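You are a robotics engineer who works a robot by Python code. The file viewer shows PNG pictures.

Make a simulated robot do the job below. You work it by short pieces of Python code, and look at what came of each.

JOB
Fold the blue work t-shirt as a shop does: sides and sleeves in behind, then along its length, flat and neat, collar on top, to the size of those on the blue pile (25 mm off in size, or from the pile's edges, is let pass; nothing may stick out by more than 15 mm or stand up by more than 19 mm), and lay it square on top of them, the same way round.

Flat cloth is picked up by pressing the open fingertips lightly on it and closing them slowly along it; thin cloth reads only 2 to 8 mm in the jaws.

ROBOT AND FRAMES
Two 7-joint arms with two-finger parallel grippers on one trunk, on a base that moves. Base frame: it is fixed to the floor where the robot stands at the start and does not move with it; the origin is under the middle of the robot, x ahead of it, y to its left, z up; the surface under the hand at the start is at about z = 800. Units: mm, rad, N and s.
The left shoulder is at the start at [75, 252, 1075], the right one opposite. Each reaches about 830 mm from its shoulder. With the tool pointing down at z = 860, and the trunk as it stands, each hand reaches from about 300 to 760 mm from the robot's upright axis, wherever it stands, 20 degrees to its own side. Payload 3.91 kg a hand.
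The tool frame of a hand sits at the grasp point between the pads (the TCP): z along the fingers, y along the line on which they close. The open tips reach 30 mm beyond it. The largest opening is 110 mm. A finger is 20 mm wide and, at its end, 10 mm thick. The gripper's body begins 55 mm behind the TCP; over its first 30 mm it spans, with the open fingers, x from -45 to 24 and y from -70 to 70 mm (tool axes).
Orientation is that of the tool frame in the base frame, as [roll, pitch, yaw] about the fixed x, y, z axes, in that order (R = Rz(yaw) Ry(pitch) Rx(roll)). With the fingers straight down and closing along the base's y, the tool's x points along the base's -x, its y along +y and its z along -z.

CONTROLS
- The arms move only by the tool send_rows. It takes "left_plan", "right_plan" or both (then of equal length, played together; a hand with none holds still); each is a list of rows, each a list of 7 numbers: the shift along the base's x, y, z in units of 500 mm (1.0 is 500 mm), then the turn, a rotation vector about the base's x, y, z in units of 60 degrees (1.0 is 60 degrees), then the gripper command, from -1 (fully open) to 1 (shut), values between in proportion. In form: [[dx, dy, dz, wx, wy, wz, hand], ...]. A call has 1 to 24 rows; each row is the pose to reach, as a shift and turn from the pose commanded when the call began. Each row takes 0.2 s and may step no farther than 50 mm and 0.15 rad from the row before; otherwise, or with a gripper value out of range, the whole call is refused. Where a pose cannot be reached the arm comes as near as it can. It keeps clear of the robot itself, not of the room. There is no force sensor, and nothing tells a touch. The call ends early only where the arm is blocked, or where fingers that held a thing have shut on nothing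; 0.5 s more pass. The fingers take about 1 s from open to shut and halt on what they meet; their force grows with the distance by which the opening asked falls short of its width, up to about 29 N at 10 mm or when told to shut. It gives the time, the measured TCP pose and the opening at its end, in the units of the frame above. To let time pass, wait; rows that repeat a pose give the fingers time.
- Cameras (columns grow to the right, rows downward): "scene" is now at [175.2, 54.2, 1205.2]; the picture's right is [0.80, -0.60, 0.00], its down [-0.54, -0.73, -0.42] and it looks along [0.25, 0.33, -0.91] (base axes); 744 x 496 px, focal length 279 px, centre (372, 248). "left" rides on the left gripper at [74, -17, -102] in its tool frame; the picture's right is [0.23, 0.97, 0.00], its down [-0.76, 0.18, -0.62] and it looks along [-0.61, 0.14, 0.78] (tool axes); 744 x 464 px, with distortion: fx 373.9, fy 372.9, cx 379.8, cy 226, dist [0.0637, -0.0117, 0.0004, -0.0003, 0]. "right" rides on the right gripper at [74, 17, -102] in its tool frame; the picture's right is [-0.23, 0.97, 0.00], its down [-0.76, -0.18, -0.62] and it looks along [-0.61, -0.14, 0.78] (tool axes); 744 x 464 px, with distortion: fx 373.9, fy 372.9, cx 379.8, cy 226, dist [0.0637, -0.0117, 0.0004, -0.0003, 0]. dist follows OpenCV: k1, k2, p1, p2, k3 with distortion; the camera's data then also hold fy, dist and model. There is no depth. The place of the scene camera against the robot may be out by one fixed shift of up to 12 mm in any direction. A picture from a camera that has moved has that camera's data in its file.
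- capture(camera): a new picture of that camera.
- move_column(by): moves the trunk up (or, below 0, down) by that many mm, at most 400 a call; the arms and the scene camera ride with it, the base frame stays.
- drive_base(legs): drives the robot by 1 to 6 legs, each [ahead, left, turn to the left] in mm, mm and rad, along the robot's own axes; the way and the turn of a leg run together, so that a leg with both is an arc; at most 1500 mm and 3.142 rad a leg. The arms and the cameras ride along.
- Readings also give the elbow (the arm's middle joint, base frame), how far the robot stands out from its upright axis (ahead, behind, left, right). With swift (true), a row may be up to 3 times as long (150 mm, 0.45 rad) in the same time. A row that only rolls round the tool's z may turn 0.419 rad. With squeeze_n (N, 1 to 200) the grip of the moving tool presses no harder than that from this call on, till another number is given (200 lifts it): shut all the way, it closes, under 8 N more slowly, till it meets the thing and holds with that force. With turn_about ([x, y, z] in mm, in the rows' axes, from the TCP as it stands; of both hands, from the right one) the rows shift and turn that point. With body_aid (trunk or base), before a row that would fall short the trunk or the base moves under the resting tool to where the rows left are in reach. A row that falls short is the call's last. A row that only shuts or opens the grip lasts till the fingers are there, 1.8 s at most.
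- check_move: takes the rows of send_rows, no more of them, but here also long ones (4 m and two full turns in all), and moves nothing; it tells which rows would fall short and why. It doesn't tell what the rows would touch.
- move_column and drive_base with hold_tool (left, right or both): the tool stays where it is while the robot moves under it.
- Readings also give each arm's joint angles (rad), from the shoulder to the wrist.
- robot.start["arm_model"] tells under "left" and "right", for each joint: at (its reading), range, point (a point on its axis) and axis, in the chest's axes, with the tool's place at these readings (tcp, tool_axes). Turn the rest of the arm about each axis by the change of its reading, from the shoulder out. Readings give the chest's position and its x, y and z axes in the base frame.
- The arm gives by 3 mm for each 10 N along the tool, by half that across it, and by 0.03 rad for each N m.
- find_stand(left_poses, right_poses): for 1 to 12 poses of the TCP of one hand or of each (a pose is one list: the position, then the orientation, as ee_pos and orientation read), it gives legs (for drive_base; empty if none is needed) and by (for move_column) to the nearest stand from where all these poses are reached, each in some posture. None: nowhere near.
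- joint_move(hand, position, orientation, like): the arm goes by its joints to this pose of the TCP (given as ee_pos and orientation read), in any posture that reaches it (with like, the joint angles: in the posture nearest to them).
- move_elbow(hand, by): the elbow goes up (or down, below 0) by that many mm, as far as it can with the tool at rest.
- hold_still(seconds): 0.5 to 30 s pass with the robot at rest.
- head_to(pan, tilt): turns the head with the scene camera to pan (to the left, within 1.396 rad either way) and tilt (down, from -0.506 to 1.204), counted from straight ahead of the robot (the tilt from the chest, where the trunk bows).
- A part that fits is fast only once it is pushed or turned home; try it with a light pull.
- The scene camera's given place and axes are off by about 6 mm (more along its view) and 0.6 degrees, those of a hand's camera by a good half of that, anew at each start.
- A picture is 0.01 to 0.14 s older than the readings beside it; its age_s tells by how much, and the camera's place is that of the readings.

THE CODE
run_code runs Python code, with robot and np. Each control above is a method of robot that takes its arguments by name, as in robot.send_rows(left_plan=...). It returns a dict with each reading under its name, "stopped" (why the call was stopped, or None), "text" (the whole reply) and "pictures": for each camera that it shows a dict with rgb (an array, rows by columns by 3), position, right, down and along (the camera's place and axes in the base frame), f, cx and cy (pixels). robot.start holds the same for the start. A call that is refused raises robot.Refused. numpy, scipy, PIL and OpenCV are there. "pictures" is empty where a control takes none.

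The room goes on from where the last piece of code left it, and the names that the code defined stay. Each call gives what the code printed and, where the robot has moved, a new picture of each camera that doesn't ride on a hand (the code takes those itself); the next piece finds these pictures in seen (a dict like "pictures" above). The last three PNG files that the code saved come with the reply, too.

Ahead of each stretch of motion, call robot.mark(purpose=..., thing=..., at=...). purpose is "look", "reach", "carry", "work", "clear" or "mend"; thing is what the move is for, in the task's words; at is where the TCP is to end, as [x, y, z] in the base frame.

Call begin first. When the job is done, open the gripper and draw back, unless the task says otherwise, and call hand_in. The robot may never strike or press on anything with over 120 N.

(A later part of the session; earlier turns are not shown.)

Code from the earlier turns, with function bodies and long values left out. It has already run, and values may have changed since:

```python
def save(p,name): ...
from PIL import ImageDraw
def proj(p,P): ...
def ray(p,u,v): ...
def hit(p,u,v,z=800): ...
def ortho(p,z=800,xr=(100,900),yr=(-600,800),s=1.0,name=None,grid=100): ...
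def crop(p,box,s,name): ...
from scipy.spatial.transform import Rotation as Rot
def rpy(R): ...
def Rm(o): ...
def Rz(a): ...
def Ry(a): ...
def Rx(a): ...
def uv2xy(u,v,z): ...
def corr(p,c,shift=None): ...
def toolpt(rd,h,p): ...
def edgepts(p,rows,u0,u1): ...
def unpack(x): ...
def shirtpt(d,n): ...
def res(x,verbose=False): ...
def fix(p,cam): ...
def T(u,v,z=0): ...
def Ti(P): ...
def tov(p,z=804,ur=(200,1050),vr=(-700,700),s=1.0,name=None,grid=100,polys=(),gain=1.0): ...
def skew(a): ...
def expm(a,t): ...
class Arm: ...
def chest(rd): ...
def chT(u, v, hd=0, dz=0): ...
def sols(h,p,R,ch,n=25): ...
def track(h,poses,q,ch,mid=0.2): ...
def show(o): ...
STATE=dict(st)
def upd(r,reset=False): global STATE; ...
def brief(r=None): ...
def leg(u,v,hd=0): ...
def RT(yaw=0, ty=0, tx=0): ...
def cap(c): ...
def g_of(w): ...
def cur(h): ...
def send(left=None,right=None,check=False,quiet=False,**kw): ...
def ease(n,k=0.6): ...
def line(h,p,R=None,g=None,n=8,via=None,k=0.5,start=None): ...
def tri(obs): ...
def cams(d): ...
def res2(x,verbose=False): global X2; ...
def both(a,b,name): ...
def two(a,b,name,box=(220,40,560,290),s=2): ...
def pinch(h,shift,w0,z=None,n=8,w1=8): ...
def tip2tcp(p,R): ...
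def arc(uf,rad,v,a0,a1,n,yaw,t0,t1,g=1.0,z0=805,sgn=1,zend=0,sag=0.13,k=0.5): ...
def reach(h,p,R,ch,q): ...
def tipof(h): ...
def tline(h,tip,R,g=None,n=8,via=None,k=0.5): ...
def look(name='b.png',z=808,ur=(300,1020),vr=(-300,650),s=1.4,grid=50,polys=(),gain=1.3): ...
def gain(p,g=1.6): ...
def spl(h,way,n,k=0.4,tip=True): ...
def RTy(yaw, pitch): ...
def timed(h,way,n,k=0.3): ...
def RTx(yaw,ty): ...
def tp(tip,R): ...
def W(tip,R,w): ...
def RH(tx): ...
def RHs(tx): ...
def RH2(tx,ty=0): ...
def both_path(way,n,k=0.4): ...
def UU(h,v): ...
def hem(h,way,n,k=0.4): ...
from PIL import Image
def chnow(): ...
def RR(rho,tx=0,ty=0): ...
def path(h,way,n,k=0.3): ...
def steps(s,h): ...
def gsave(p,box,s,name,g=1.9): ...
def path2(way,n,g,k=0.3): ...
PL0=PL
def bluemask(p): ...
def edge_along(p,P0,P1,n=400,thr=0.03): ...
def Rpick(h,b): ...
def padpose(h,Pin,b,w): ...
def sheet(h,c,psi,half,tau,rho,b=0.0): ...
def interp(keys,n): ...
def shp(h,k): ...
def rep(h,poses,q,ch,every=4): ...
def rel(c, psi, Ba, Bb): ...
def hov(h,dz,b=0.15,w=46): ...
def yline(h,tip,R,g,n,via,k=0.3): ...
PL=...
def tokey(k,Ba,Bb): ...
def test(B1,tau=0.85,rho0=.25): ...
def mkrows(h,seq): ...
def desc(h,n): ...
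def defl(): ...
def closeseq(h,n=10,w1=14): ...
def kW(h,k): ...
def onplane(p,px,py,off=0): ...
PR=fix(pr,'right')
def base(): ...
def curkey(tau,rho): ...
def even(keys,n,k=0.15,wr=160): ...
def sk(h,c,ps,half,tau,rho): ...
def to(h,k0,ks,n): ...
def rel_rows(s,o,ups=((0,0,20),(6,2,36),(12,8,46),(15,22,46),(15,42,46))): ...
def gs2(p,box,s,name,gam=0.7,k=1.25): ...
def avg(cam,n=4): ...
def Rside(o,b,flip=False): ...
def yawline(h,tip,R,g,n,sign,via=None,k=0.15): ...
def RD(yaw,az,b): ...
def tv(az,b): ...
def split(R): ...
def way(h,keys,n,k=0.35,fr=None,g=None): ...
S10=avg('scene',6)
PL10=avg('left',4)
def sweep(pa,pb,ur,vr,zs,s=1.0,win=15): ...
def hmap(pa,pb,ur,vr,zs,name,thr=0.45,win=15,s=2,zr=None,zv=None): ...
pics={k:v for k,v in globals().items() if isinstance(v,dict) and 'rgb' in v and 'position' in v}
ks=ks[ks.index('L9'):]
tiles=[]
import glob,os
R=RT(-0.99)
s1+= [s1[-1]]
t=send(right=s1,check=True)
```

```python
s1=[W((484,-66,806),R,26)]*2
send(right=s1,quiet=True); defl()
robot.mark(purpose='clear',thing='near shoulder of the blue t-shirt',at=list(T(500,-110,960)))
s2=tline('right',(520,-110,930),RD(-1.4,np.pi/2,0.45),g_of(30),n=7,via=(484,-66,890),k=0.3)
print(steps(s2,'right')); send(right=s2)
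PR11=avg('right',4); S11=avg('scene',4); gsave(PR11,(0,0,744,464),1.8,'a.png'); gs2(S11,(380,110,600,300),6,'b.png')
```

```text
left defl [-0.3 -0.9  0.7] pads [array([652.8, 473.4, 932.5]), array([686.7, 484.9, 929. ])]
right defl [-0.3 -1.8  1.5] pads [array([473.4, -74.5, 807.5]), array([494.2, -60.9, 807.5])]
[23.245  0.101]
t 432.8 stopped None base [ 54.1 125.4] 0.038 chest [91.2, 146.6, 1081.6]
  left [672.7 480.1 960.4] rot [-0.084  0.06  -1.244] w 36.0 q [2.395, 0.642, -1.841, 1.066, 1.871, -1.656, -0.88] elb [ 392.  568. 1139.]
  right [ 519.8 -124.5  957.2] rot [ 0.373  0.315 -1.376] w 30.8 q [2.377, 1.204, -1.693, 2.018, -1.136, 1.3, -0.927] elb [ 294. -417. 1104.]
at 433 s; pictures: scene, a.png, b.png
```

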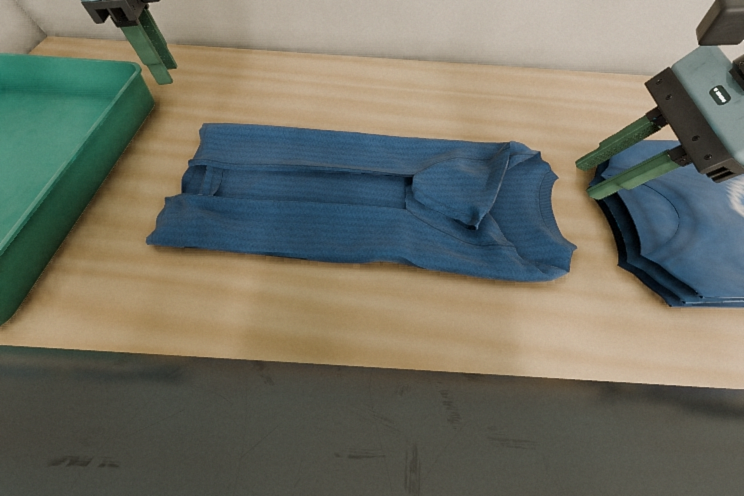

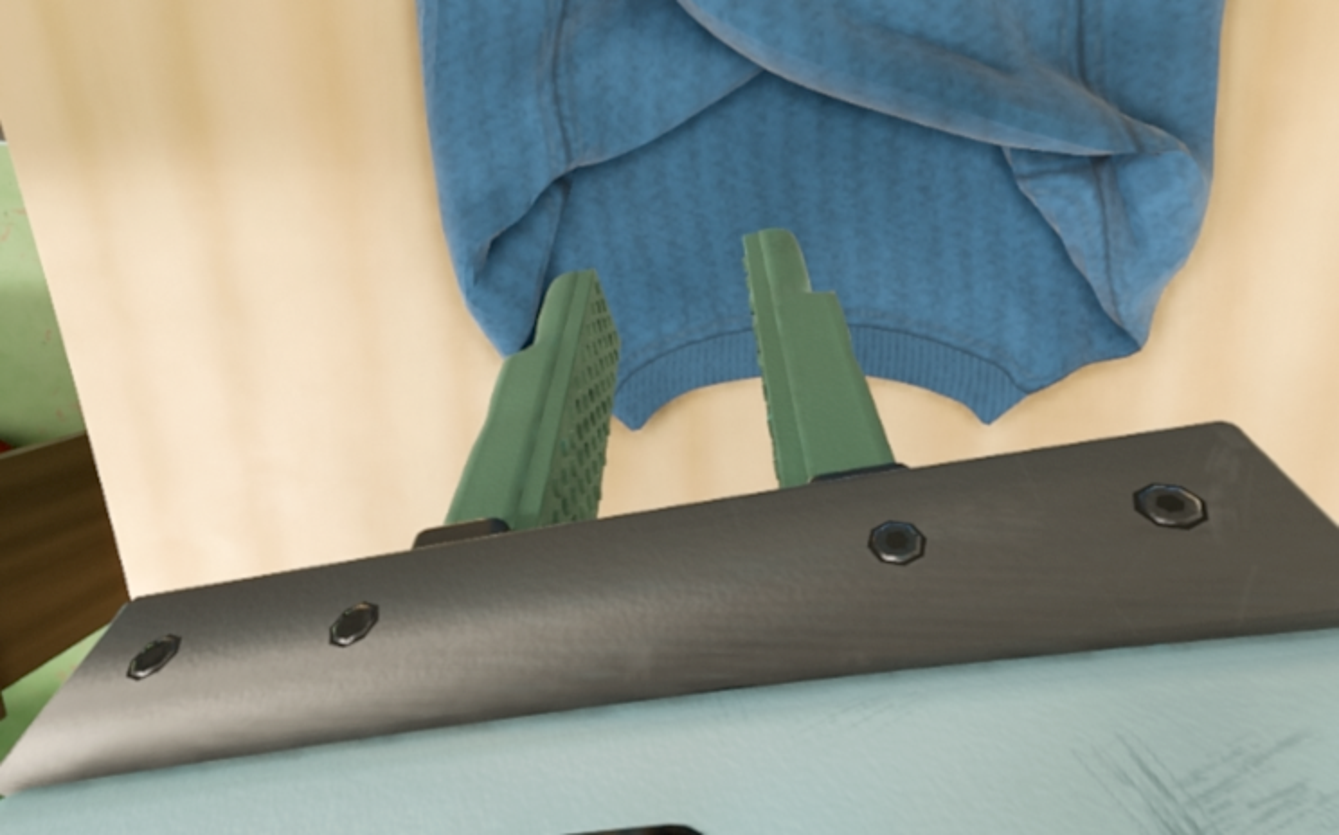

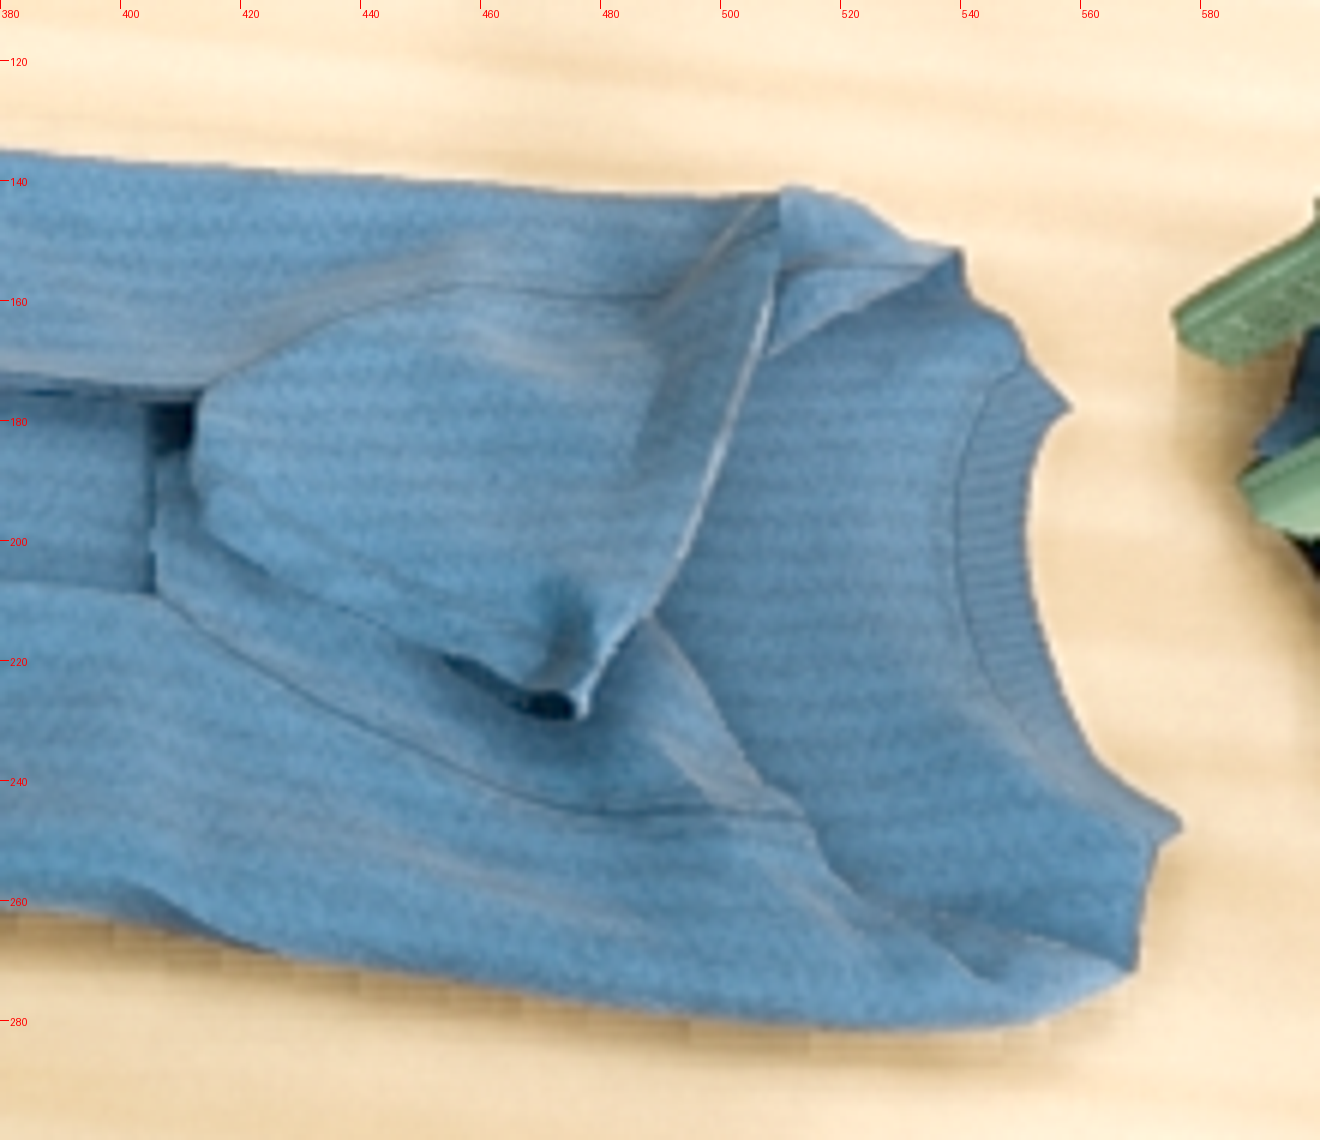

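```python
for nm,a,b in [('near seam top',(514,246),(568/1.8,170/1.8)),('near corner',(569.3,271),(505/1.8,357/1.8)),('far corner',(540,151.5),(1141/1.8,349/1.8)),('collar near',(577,247.5),(637/1.8,430/1.8)),('collar far',(558.5,178),(988/1.8,424/1.8)),('far seam at ridge',(508.5,155.5),(1098/1.8,156/1.8)),('near pleat end',(547,274),(476/1.8,283/1.8))]:
    print(nm,tri([(S11,*a),(PR11,*b)]))
Z,Cc=hmap(S11,PR11,(420,730),(-180,20),np.arange(795,860,1.),'a.png',thr=0.35,s=3,win=12)
tov(PR11,z=815,ur=(400,740),vr=(-200,20),s=3,name='b.png',gain=1.3,grid=50)
```

```text
near seam top (array([479.8, -68.7, 819.9]), [array([0.8, 0.6]), array([ 1.3, -1.8])])
near corner (array([ 446.9, -138.5,  822.1]), [array([-1.6, -0.8]), array([-1.8,  2.6])])
far corner (array([ 691.6, -147.9,  813.2]), [array([-0.1, -0.1]), array([-0.5,  0.3])])
collar near (array([ 495.2, -172.9,  806.8]), [array([-0.3, -0.2]), array([-0.4,  0.6])])
collar far (array([ 641.8, -178.7,  800.8]), [array([-0.2, -0.2]), array([-0.5,  0.5])])
far seam at ridge (array([660.5, -78.5, 828.1]), [array([-0.3, -0.6]), array([-2.2,  1.5])])
near pleat end (array([ 439.6, -108.7,  819.4]), [array([-0.3, -0.2]), array([-0.4,  0.6])])
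at 433 s; pictures: a.png, b.png
```

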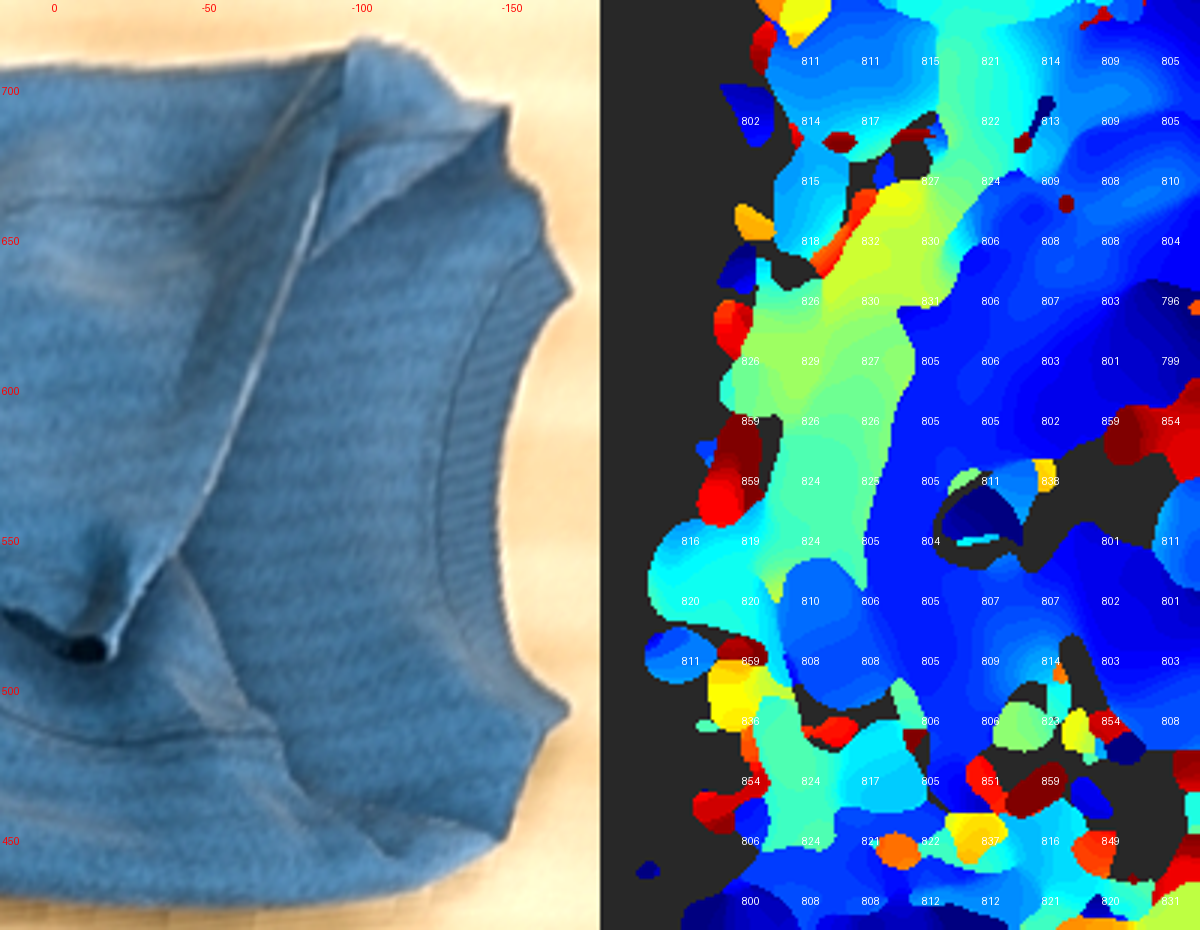

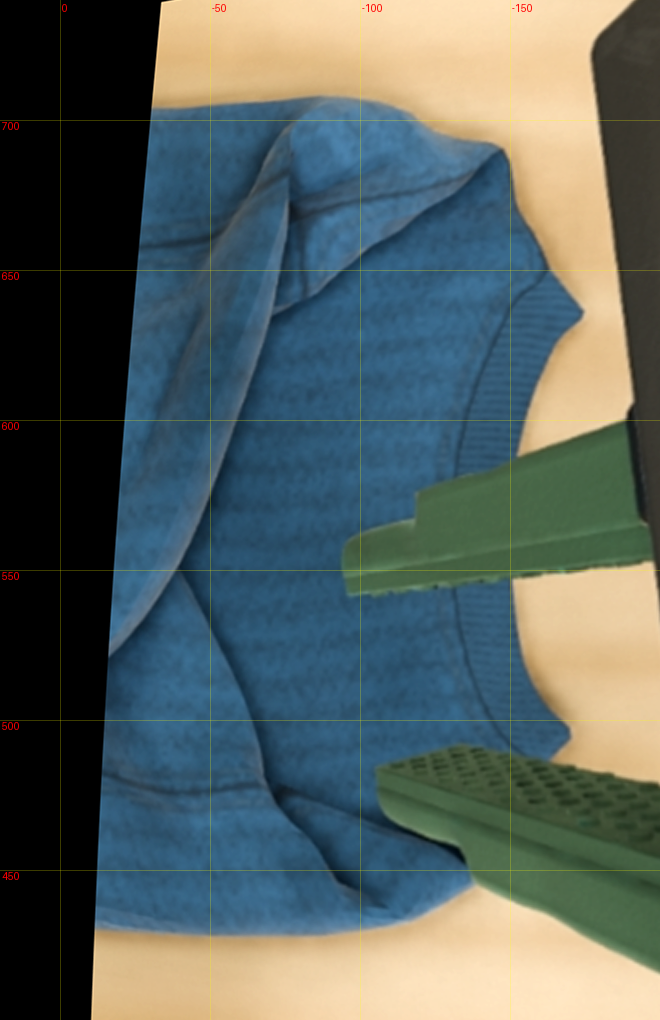

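```python
Ra_=RT(-1.82); Rb_=RT(-1.45)
s1=tline('right',(634,-58,808),Ra_,g_of(54),n=10,via=(634,-58,900),k=0.8); s1+=[s1[-1]]
st=s1[-1]
s2=[(tip2tcp(p,Rr),Rr,g) for p,Rr,g in line('right',(570,10,807.5),Rb_,g_of(66),n=10,k=0.7,start=(np.array((634,-58,808.)),Ra_,st[2]))]
# hop: up first, across, down
tt=ease(10,0.7); s2=[]
for s in tt:
    x=np.clip((s-0.15)/0.7,0,1); x=x*x*(3-2*x); p=np.array((634,-58,808.))*(1-x)+np.array((570,10,807.5))*x+[0,0,48*np.sin(np.pi*s)]
    s2.append(W(p,RT(-1.82+0.37*x),54+12*x))
s=s1+s2+[s2[-1]]
print(len(s),steps(s,'right')); t=send(right=s,check=True)
if 'every' in t:
    robot.mark(purpose='work',thing='far sleeve of the blue t-shirt: pat flat',at=list(T(570,10,838)))
    send(right=s); defl()
```

```text
22 [26.856  0.104]
every row is in reach
t 438.1 stopped None base [ 54.1 125.4] 0.038 chest [91.2, 146.7, 1079.7]
  left [672.2 480.2 960.7] rot [-0.084  0.06  -1.244] w 36.0 q [2.398, 0.642, -1.841, 1.066, 1.873, -1.66, -0.88] elb [ 392.  568. 1138.]
  right [570.3   8.6 840.1] rot [ 0.005  0.003 -1.452] w 63.7 q [2.3, 0.548, -1.916, 1.778, -1.473, 1.288, -0.464] elb [ 442. -261. 1111.]
left defl [-0.6 -0.8  0.8] pads [array([652.5, 473.5, 932.6]), array([686.5, 485. , 929.1])]
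right defl [ 0.3 -1.4  2.6] pads [array([538.7,   4.9, 810. ]), array([601.9,  12.5, 810.2])]
at 438 s; pictures: scene
```

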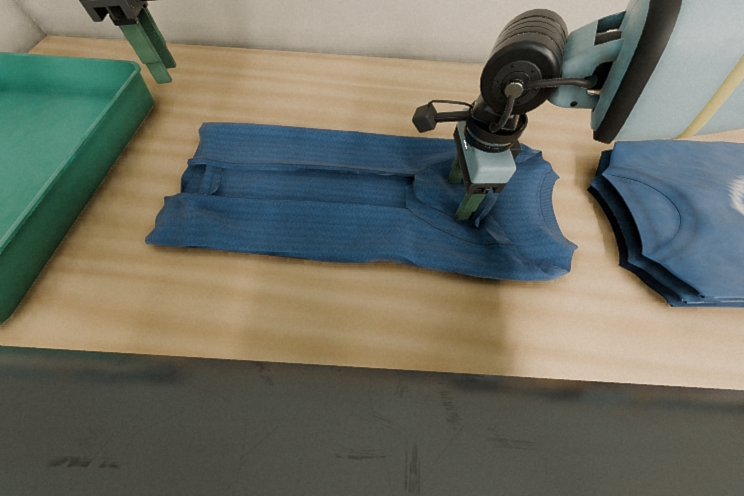

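```python
robot.mark(purpose='reach',thing='near hem corner of the blue t-shirt',at=list(T(520,80,950)))
s2=tline('right',(520,70,925),RD(-1.7,np.pi/2,0.2),g_of(42),n=6,via=(570,10,890),k=0.3)
print(steps(s2,'right')); send(right=s2)
PR12=avg('right',4); S12=avg('scene',4); gsave(PR12,(0,0,744,464),1.8,'a.png'); gs2(S12,(380,110,600,300),5,'b.png')
def Rc(yaw,out,beta,az=0,lean=0):
    """side pinch: rolled to yaw, leaned inward by beta about the edge, and by lean about the closing line so as to point toward az"""
    o=np.array([out[0],out[1],0.]); R=Rot.from_rotvec(np.cross([0,0,1.],o)*beta).as_matrix()
    t=np.cross([0,0,1.],o); t=t if t@[np.cos(az),np.sin(az),0]>0 else -t
    return R@Rot.from_rotvec(np.cross([0,0,-1.],t)*lean).as_matrix()@RT(yaw)
oR=(-np.cos(.33),np.sin(.33)); oL=(np.cos(.33),np.sin(.33))
for B in [(54,125,0.038),(60,140,0.14),(60,140,0.2),(60,140,0.3)]:
    ch=chT(*B,dz=-5)
    for lean in (0.3,0.45,0.6,0.75):
        R=Rc(-1.9,oR,0.15,np.pi/2,lean); p=tip2tcp((445,482,808),R)
        q=np.array(STATE['right_joint angles'])
        sq=line('right',p,R,n=12); o=track('right',[(a,b) for a,b,_ in sq],q,ch)
        print(B,lean,o[-1][0].round(2),round(o[-1][1],1),round(o[-1][2],3),'elb',o[-1][3][3].round(0),'wr',o[-1][3][5].round(0))
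```

```text
[26.735  0.061]
t 440.0 stopped None base [ 54.1 125.4] 0.038 chest [91.4, 146.8, 1080.6]
  left [672.7 479.9 960.5] rot [-0.084  0.06  -1.244] w 36.0 q [2.396, 0.642, -1.841, 1.066, 1.873, -1.658, -0.88] elb [ 392.  568. 1138.]
  right [519.2  62.3 954.3] rot [ 0.155  0.166 -1.695] w 41.6 q [2.454, 0.578, -1.745, 1.943, -1.274, 1.283, -0.084] elb [ 426. -270. 1160.]
(54, 125, 0.038) 0.3 [ 1.83 -0.37 -1.47  1.17 -2.15  1.48  0.57] 118.9 0.281 elb [417.  35. 987.] wr [ 451.  342. 1001.]
(54, 125, 0.038) 0.45 [ 1.82 -0.37 -1.54  1.24 -2.18  1.32  0.55] 80.2 0.154 elb [416.  35. 984.] wr [423. 344. 989.]
(54, 125, 0.038) 0.6 [ 1.72 -0.37 -1.48  1.28 -2.38  1.26  0.52] 57.7 0.128 elb [407.  35. 957.] wr [410. 343. 980.]
(54, 125, 0.038) 0.75 [ 1.73 -0.37 -1.57  1.37 -2.48  1.05  0.59] 4.8 0.008 elb [407.  35. 958.] wr [375. 342. 966.]
(60, 140, 0.14) 0.3 [ 1.84 -0.37 -1.47  1.2  -2.15  1.48  0.55] 52.3 0.128 elb [432.  88. 992.] wr [ 425.  396. 1010.]
(60, 140, 0.14) 0.45 [ 1.87 -0.37 -1.55  1.31 -2.19  1.31  0.58] 5.9 0.01 elb [433.  88. 997.] wr [ 388.  394. 1003.]
(60, 140, 0.14) 0.6 [ 1.99 -0.32 -1.71  1.42 -2.2   1.09  0.77] 0.0 0.0 elb [ 448.   75. 1026.] wr [379. 373. 987.]
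(60, 140, 0.14) 0.75 [ 1.94 -0.25 -1.73  1.53 -2.41  1.01  0.88] 0.0 0.0 elb [ 457.   54. 1008.] wr [374. 348. 967.]
(60, 140, 0.2) 0.3 [ 1.84 -0.37 -1.45  1.21 -2.17  1.5   0.53] 21.2 0.051 elb [434. 110. 991.] wr [ 408.  417. 1015.]
(60, 140, 0.2) 0.45 [ 2.03 -0.33 -1.7   1.34 -2.03  1.19  0.71] 0.0 0.0 elb [ 451.  102. 1041.] wr [ 386.  401. 1004.]
(60, 140, 0.2) 0.6 [ 2.   -0.25 -1.72  1.48 -2.21  1.1   0.83] 0.0 0.0 elb [ 464.   80. 1030.] wr [379. 373. 987.]
(60, 140, 0.2) 0.75 [ 1.95 -0.19 -1.73  1.59 -2.43  1.04  0.93] 0.0 0.0 elb [ 473.   59. 1011.] wr [374. 348. 967.]
(60, 140, 0.3) 0.3 [ 2.08 -0.3  -1.7   1.29 -1.89  1.31  0.69] 0.0 0.0 elb [ 462.  132. 1053.] wr [ 394.  431. 1016.]
(60, 140, 0.3) 0.45 [ 2.06 -0.21 -1.71  1.45 -2.05  1.21  0.81] 0.0 0.0 elb [ 478.  110. 1046.] wr [ 386.  401. 1004.]
(60, 140, 0.3) 0.6 [ 2.02 -0.14 -1.73  1.58 -2.24  1.14  0.92] 0.0 0.0 elb [ 490.   89. 1035.] wr [379. 373. 987.]
(60, 140, 0.3) 0.75 [ 1.96 -0.08 -1.74  1.68 -2.46  1.09  1.02] 0.0 0.0 elb [ 497.   69. 1014.] wr [374. 348. 967.]
at 440 s; pictures: scene, a.png, b.png
```

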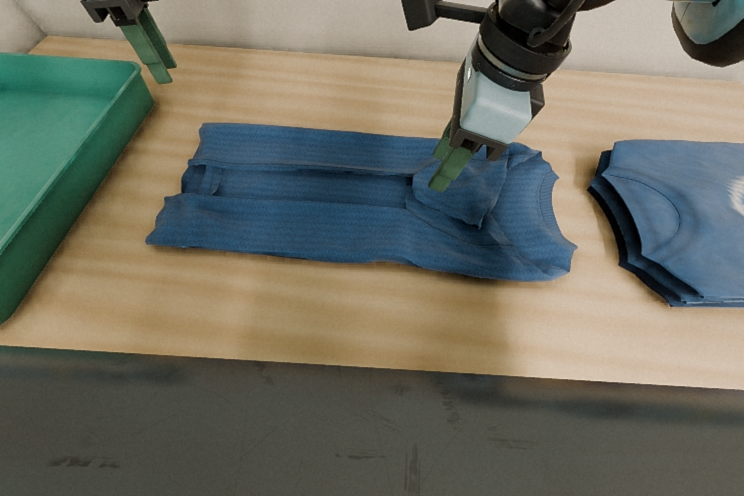

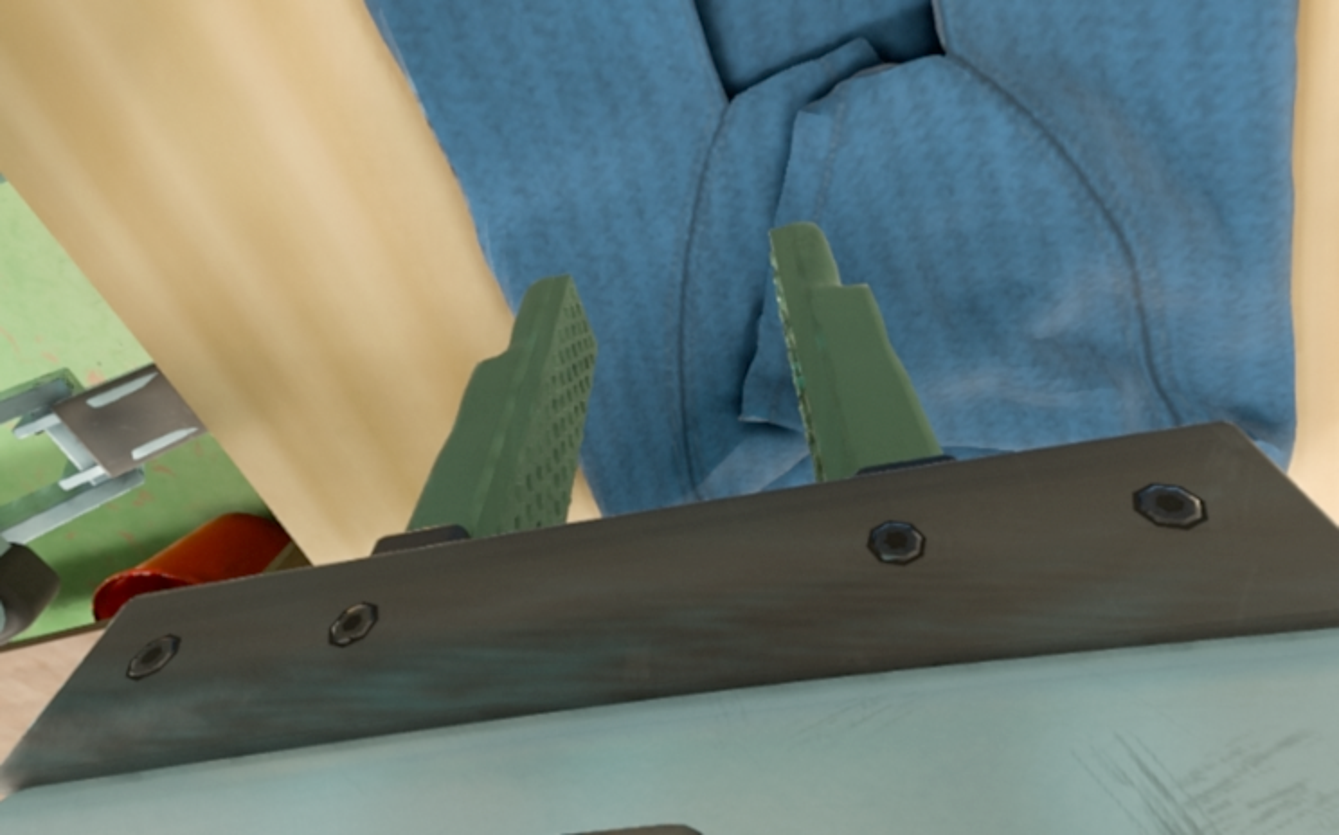

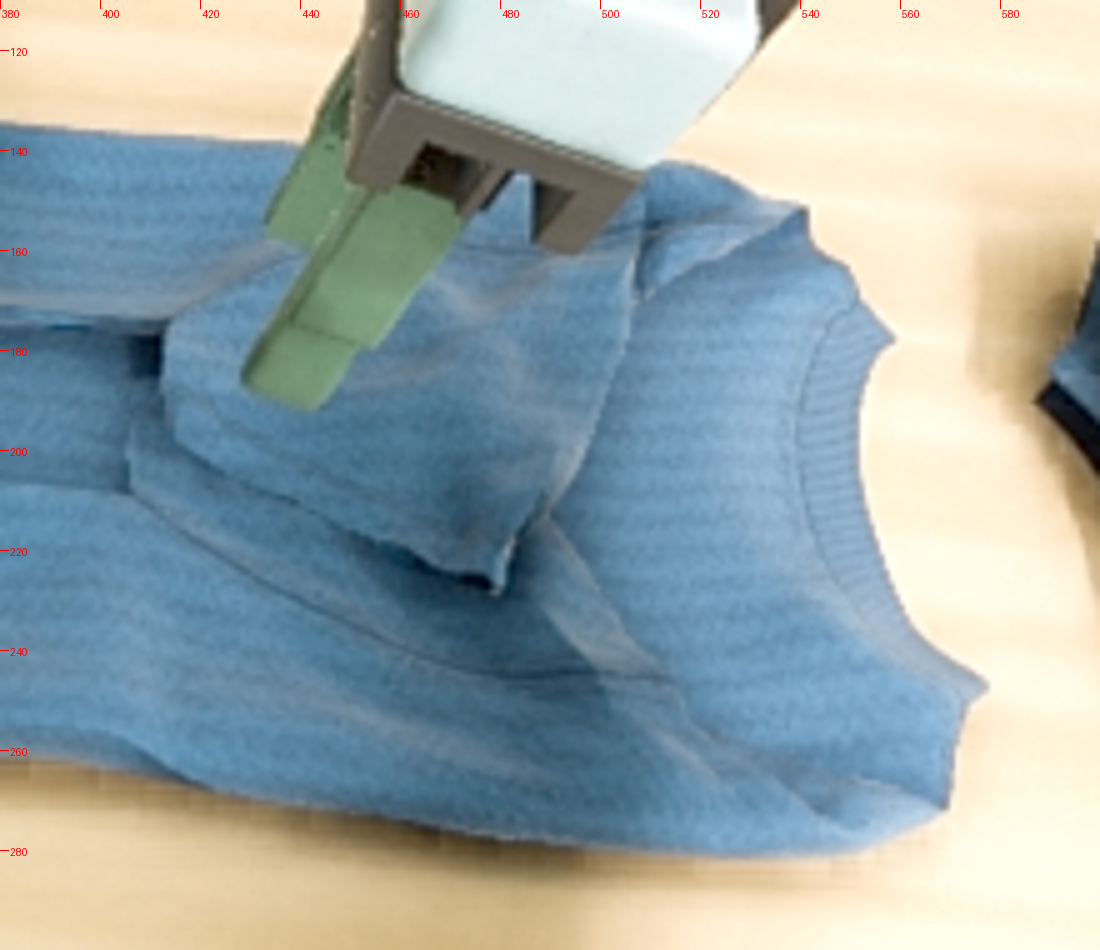

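```python
print(tri([(S10,203,123.5),(PL10,458,86)]), [Ti(hit(S12,146.5,243,z)).round(0) for z in (805,812,820)])
# keys: v,h,yawfrac, left(lean along v; +: points +v), right lean along v, right lean along u (+: points +u)
KF=np.array([(472,0,0,0.0,0.55,0.15),(440,45,.08,0,0.55,0.1),(380,105,.2,0,0.55,0.05),(305,180,.33,-.2,0.65,0),(235,250,.43,-.45,0.7,-.05),(177,282,.5,-.6,0.7,-.1),(115,250,.58,-.6,0.6,-.05),(45,180,.7,-.5,0.4,0),(-35,105,.83,-.35,0.15,0.05),(-92,52,.94,-.25,0,0.1),(-118,22,1,-.2,0,0.15)],float)
def pose_f(h,k,uL=672,uR=462):
    v,hh,f,ll,lr,lu=k
    if h=='left': yaw=-1.24+2.48*f; t=np.array([-0.15,ll]); tip=(uL,v,808+hh)
    else: yaw=-1.9-2.48*f; t=np.array([lu,lr]); tip=(uR,v,808+hh)
    R=RD(yaw,np.arctan2(t[1],t[0]),np.linalg.norm(t)); return tip2tcp(tip,R),R
KK=np.vstack([KF[:1],interp(KF,20)])
for B in [(60,140,0.18),(65,20,0.0),(70,-20,-0.2),(70,-60,-0.35)]:
    ch=chT(*B,dz=-5); print(B)
    for h in('left','right'):
        q=np.array(STATE[h+'_joint angles']); o=track(h,[pose_f(h,KK[0])]*3+[pose_f(h,k) for k in KK],q,ch)[3:]
        print(' ',h,'bad',[(i,round(x[1])) for i,x in enumerate(o) if x[1]>3 or x[2]>0.02])
        for i in (0,6,10,14,20): print('     ',i,o[i][0].round(2),'wr',(Rz(-B[2])@(o[i][3][5]-[B[0],B[1],0])).round(0))
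```

```text
(array([695.7, 493. , 817.2]), [array([ 0.5, -0.5]), array([-0.5, -2. ])]) [array([439., 495., 805.]), array([436., 488., 812.]), array([433., 481., 820.])]
(60, 140, 0.18)
  left bad [(8, 4), (9, 9), (10, 13), (11, 15), (12, 16), (13, 29), (14, 60), (15, 108), (16, 160), (17, 205), (18, 241), (19, 265), (20, 281)]
      0 [ 2.05  0.25 -1.57  0.66  1.57 -1.65 -1.01] wr [ 694.  211. 1026.]
      6 [ 2.3  -0.02 -1.45  0.51  1.81 -1.85 -0.01] wr [ 672.   90. 1201.]
      10 [ 2.34 -0.18 -0.94  0.36  1.72 -1.83  0.56] wr [ 647.   50. 1266.]
      14 [ 2.21 -0.32 -1.06  0.36  1.66 -1.62  1.14] wr [ 633.  -38. 1178.]
      20 [ 2.01 -0.32 -1.34  0.36  1.47 -1.49  2.14] wr [ 637.  -48. 1033.]
  right bad [(19, 4), (20, 7)]
      0 [ 1.98 -0.19 -1.66  1.42 -2.01  0.99  0.67] wr [404. 148. 993.]
      6 [ 2.14  0.35 -1.3   1.98 -1.61  1.19  1.42] wr [ 401.  -41. 1163.]
      10 [ 2.22  0.7  -1.07  2.06 -1.16  1.32  1.65] wr [ 397. -178. 1257.]
      14 [ 2.21  1.05 -1.22  2.31 -1.22  1.45  1.99] wr [ 363. -250. 1191.]
      20 [ 1.98  1.42 -1.52  2.48 -1.78  1.49  2.49] wr [ 326. -322. 1047.]
(65, 20, 0.0)
  left bad [(18, 3), (19, 12), (20, 18)]
      0 [ 2.04  0.76 -1.57  0.89  1.58 -1.64 -1.11] wr [ 640.  452. 1026.]
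      6 [ 2.34  0.62 -1.56  1.02  1.9  -1.83  0.05] wr [ 640.  329. 1201.]
      10 [ 2.33  0.47 -1.26  0.92  2.09 -1.81  0.67] wr [ 638.  281. 1269.]
      14 [ 2.17  0.26 -1.28  1.01  1.91 -1.6   1.31] wr [ 639.  130. 1179.]
      20 [ 2.07 -0.37 -1.57  0.36  1.79 -1.48  1.96] wr [ 619.  -80. 1044.]
  right bad [(0, 195), (1, 172), (2, 141), (3, 79), (4, 57)]
      0 [ 1.74 -0.37 -1.46  1.04 -2.2   1.14  0.56] wr [436. 193. 960.]
      6 [ 2.29 -0.21 -1.46  1.41 -1.46  1.02  1.22] wr [ 397.  152. 1163.]
      10 [ 2.31  0.14 -1.21  1.67 -1.26  1.22  1.6 ] wr [ 417.   16. 1257.]
      14 [ 2.3   0.43 -1.38  2.   -1.33  1.34  2.11] wr [ 397.  -61. 1191.]
      20 [ 2.09  0.71 -1.62  2.31 -1.79  1.54  2.85] wr [ 364. -138. 1047.]
(70, -20, -0.2)
  left bad []
      0 [ 1.99  1.19 -1.52  1.1   1.58 -1.63 -1.13] wr [ 524.  608. 1026.]
      6 [ 2.35  1.06 -1.51  1.29  1.87 -1.89  0.09] wr [ 549.  487. 1201.]
      10 [ 2.33  0.92 -1.27  1.24  2.15 -1.81  0.75] wr [ 557.  440. 1269.]
      14 [ 2.15  0.73 -1.28  1.4   1.97 -1.57  1.44] wr [ 587.  292. 1179.]
      20 [ 2.03  0.17 -1.48  1.01  1.68 -1.49  2.26] wr [ 633.   73. 1043.]
  right bad [(0, 312), (1, 314), (2, 284), (3, 235), (4, 195), (5, 110), (6, 75), (7, 22)]
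      0 [ 1.61 -0.37 -1.53  1.16 -2.2   1.22  0.62] wr [377. 202. 914.]
      6 [ 2.32 -0.37 -1.45  1.24 -1.49  0.92  1.21] wr [ 376.  203. 1169.]
      10 [ 2.42 -0.19 -1.31  1.35 -1.11  1.15  1.39] wr [ 393.  136. 1257.]
      14 [ 2.35  0.08 -1.44  1.74 -1.28  1.28  1.98] wr [ 388.   58. 1191.]
      20 [ 2.15  0.33 -1.68  2.08 -1.74  1.47  2.8 ] wr [ 371.  -25. 1047.]
(70, -60, -0.35)
  left bad []
      0 [ 1.89  1.45 -1.45  1.09  1.59 -1.61 -1.26] wr [ 414.  718. 1026.]
      6 [ 2.37  1.36 -1.48  1.36  1.81 -1.98  0.02] wr [ 456.  601. 1201.]
      10 [ 2.34  1.22 -1.23  1.34  2.16 -1.9   0.74] wr [ 471.  556. 1269.]
      14 [ 2.11  1.08 -1.24  1.59  2.01 -1.6   1.44] wr [ 523.  414. 1179.]
      20 [ 2.02  0.57 -1.49  1.38  1.7  -1.46  2.39] wr [ 601.  204. 1043.]
  right bad [(0, 425), (1, 410), (2, 399), (3, 307), (4, 311), (5, 256), (6, 146), (7, 94), (8, 71), (9, 40), (10, 23), (11, 3)]
      0 [ 1.52 -0.37 -1.62  1.26 -2.25  1.36  0.81] wr [319. 205. 881.]
      6 [ 2.41 -0.37 -1.55  1.35 -1.45  0.7   1.3 ] wr [ 341.  205. 1158.]
      10 [ 2.78 -0.37 -1.67  1.16 -0.45  0.87  1.03] wr [ 358.  201. 1257.]
      14 [ 2.45 -0.2  -1.51  1.49 -1.16  1.2   1.83] wr [ 362.  153. 1191.]
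      20 [ 2.19  0.03 -1.7   1.87 -1.69  1.42  2.74] wr [ 357.   69. 1047.]
at 440 s; pictures: none, as the robot has not moved
```

```python
robot.mark(purpose='reach',thing='hem corners of the blue t-shirt',at=list(T(450,478,880)))
l=leg(60,138,0.18); print(l)
r=robot.drive_base(legs=[l],hold_tool='left'); upd(r,True); brief(); print(r['stopped'])
OUT={'left':np.array([*oL,0]),'right':np.array([*oR,0])}; YAW={'left':-1.24,'right':-1.9}; LEAN={'left':0.0,'right':0.55}
def Rpick(h,b): return Rc(YAW[h],OUT[h],b,LAZ[h],LEAN[h])
LAZ={'left':np.pi/2,'right':np.pi/2}
def padpose(h,Pin,b,w):
    R=Rpick(h,b); y=R[:,1]*np.sign(R[:,1]@OUT[h]); return W(np.array(Pin,float)+y*w/2,R,w)
PIN={'left':np.array([672,471,808.]),'right':np.array([462,476,810.5])}; WW={'left':42,'right':42}; BB={'left':0.1,'right':0.1}
sq={}
for h in('left','right'):
    a,R,g=padpose(h,PIN[h]+[0,0,45],BB[h],WW[h]); sq[h]=line(h,a,R,g,n=13,k=0.6,via=None if h=='left' else (480,400,960)); print(steps(sq[h],h))
t=send(**sq,check=True)
```

```text
[7.208405358189941, 11.879161443683092, 0.142]
t 442.0 stopped None base [ 62.9 141.6] 0.178 chest [92.9, 168.2, 1081.0]
  left [673.3 479.7 960.3] rot [-0.087  0.065 -1.243] w 36.0 q [2.347, 0.353, -1.813, 0.831, 1.89, -1.676, -0.96] elb [ 389.  542. 1135.]
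  right [530.6 141.  954.4] rot [ 0.139  0.176 -1.553] w 41.6 q [2.452, 0.578, -1.745, 1.941, -1.274, 1.283, -0.089] elb [ 485. -200. 1160.]
None
[8.491 0.001]
[39.593  0.051]
every row is in reach
at 442 s; pictures: scene
```

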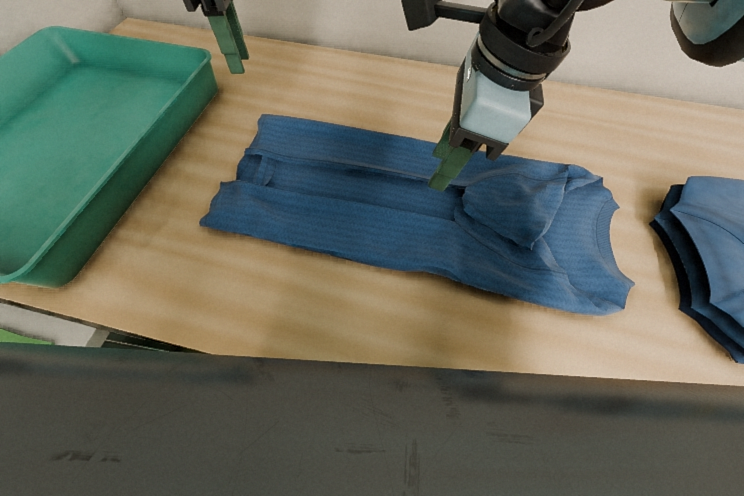

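```python
send(**sq)
PL=avg('left',3); PR=avg('right',3); S=avg('scene',3)
def marks(p,pts,name,box=(150,0,600,300),s=2.6):
    q=dict(p); gs2(q,box,s,name); I=Image.open(name); D=ImageDraw.Draw(I)
    for P in pts:
        x=(proj(p,T(*P))-box[:2])*s; D.ellipse([x[0]-4,x[1]-4,x[0]+4,x[1]+4],outline=(255,0,0))
    I.save(name)
for h,p,n in(('left',PL,'a.png'),('right',PR,'b.png')):
    marks(p,[PIN[h],PIN[h]+OUT[h]*WW[h]-[0,0,4]],n)
gs2(S,(150,20,400,260),4,'c.png')
```

```text
t 446.6 stopped None base [ 63.  141.6] 0.178 chest [93.0, 168.1, 1081.1]
  left [694.7 477.6 881.6] rot [-0.088  0.065 -1.241] w 42.3 q [2.196, 0.257, -1.808, 0.642, 1.838, -1.587, -1.051] elb [ 407.  514. 1087.]
  right [434.5 468.7 878.4] rot [ 0.581  0.283 -1.816] w 41.6 q [1.972, -0.29, -1.532, 1.45, -2.145, 1.26, 0.693] elb [ 461.   81. 1025.]
at 447 s; pictures: scene, a.png, b.png, c.png
```

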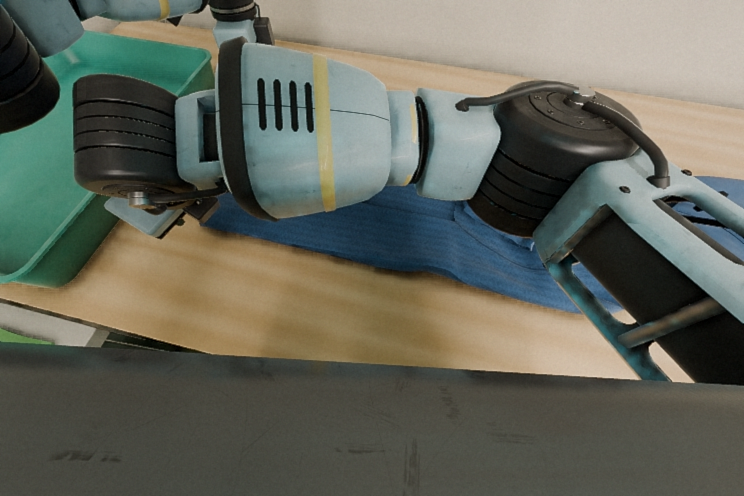

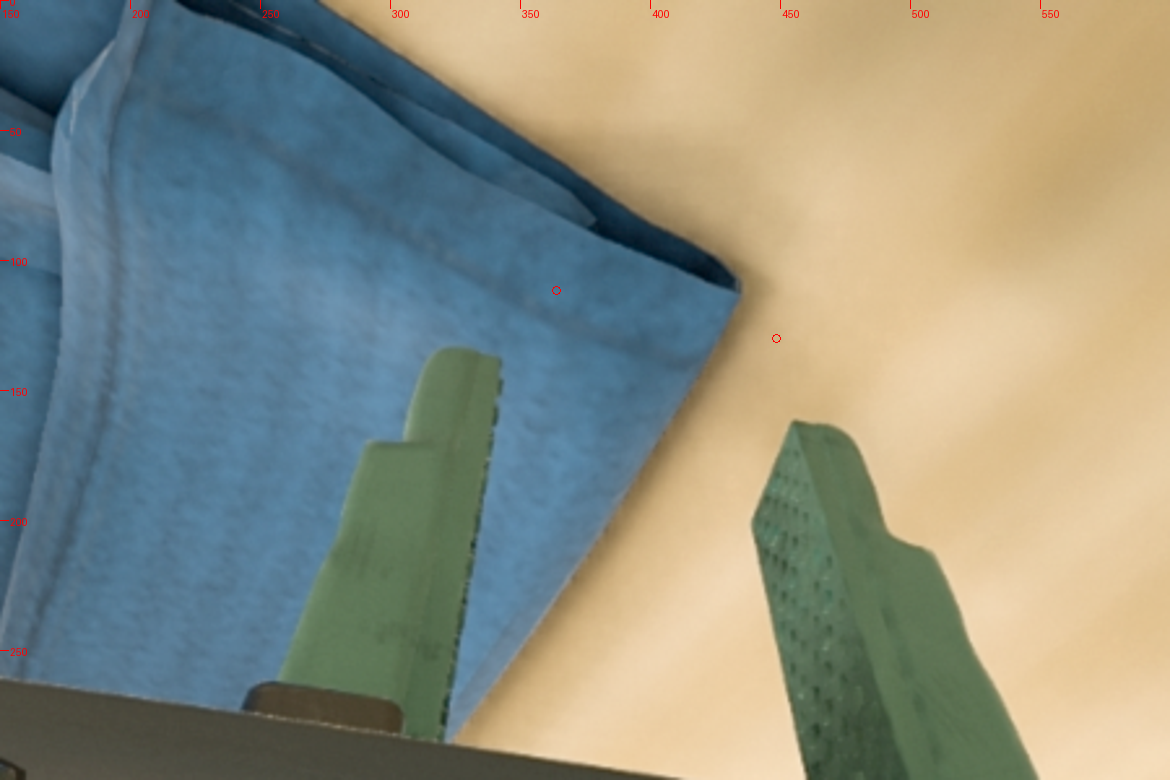

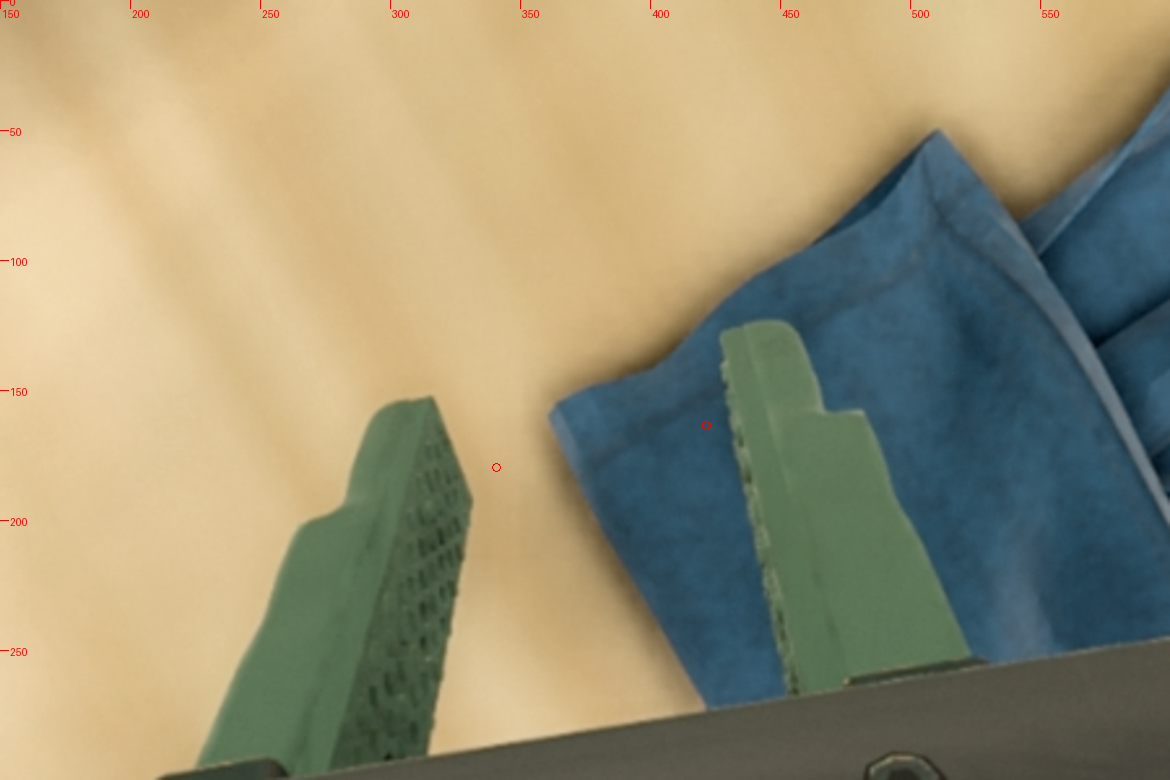

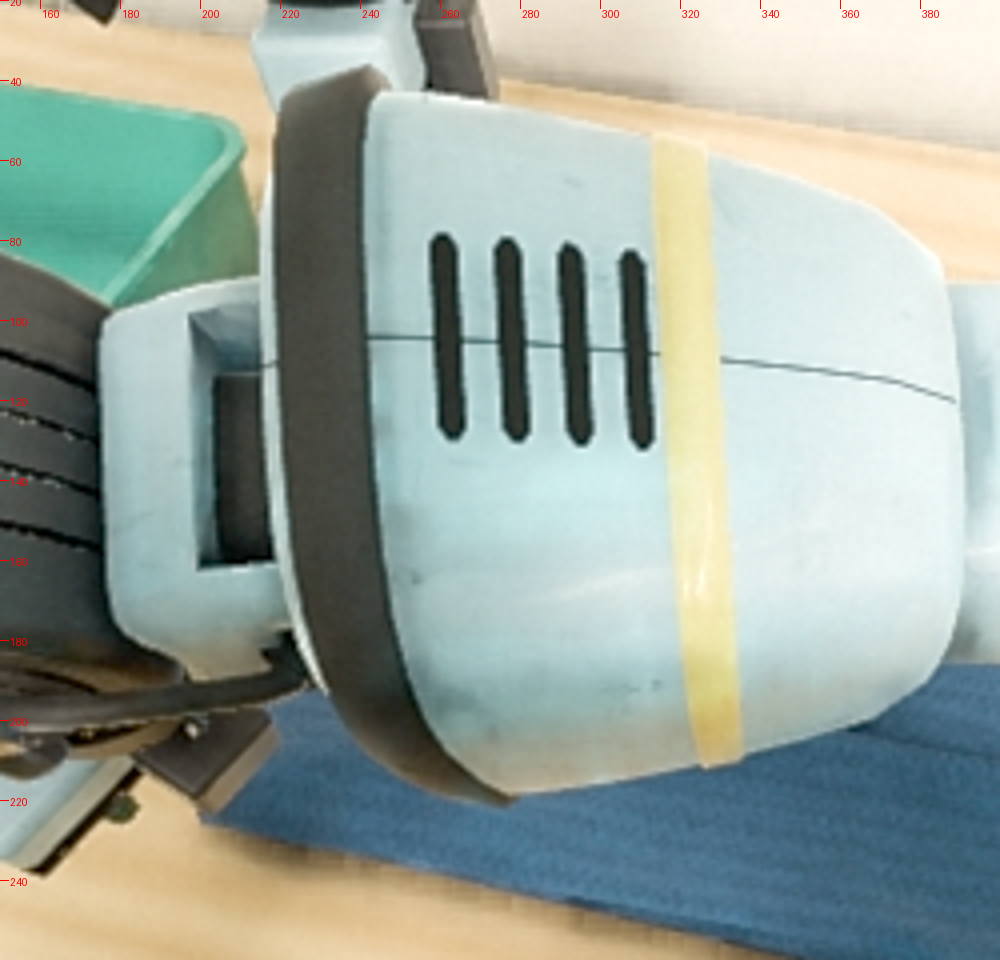

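```python
PIN={'left':np.array([674,469,808.]),'right':np.array([462,479,810.5])}; WW={'left':45,'right':42}
robot.mark(purpose='reach',thing='hem corners of the blue t-shirt',at=list(T(690,475,838)))
sq={h:desc(h,5) for h in('left','right')}
for h in sq: sq[h].append(sq[h][-1])
t=send(**sq,check=True)
if 'every' in t:
    send(**sq,quiet=True); defl()
    PL=avg('left',2); PR=avg('right',2); both(PL,PR,'a.png')
```

```text
every row is in reach
left defl [-0.3 -0.8  2.2] pads [array([673.5, 468.1, 810.2]), array([716.3, 482.8, 805.7])]
right defl [-0.2 -0.1 -0.1] pads [array([422.3, 492.4, 806.2]), array([461.5, 479. , 810.3])]
at 448 s; pictures: scene, a.png
```

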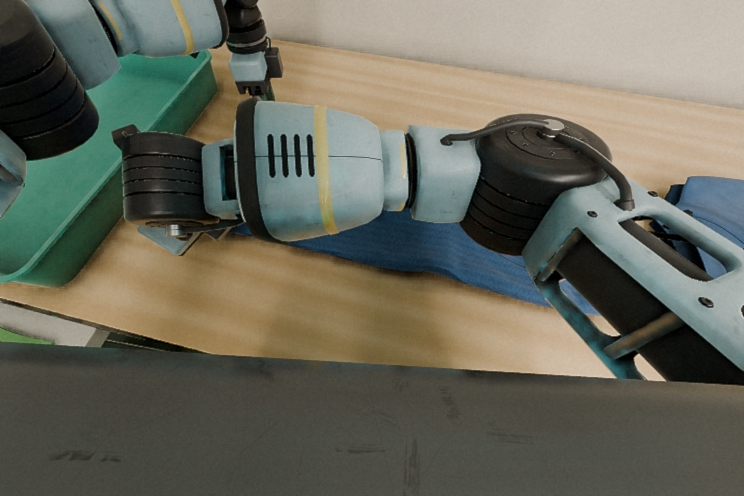

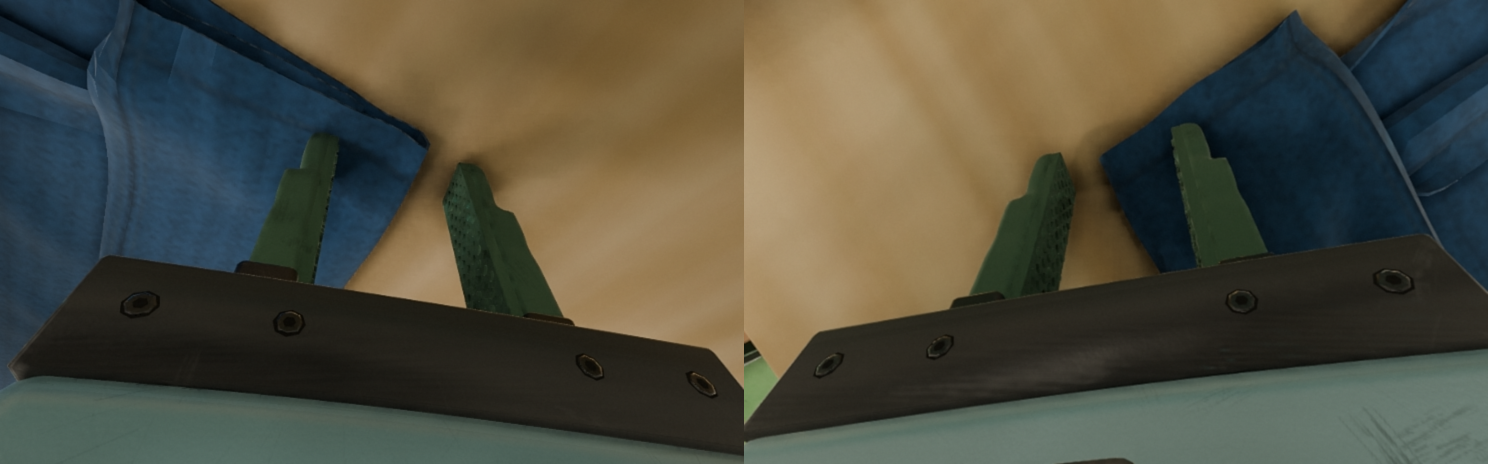

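```python
PIN['right'][2]=807.5
send(right=[padpose('right',PIN['right'],BB['right'],WW['right'])],quiet=True); defl()
```

```text
left defl [-0.4 -0.9  2.2] pads [array([673.4, 468.1, 810.2]), array([716.2, 482.8, 805.7])]
right defl [-0.4 -0.2  2.3] pads [array([422.3, 492.4, 805.6]), array([461.4, 479. , 809.7])]
at 449 s; pictures: scene
```

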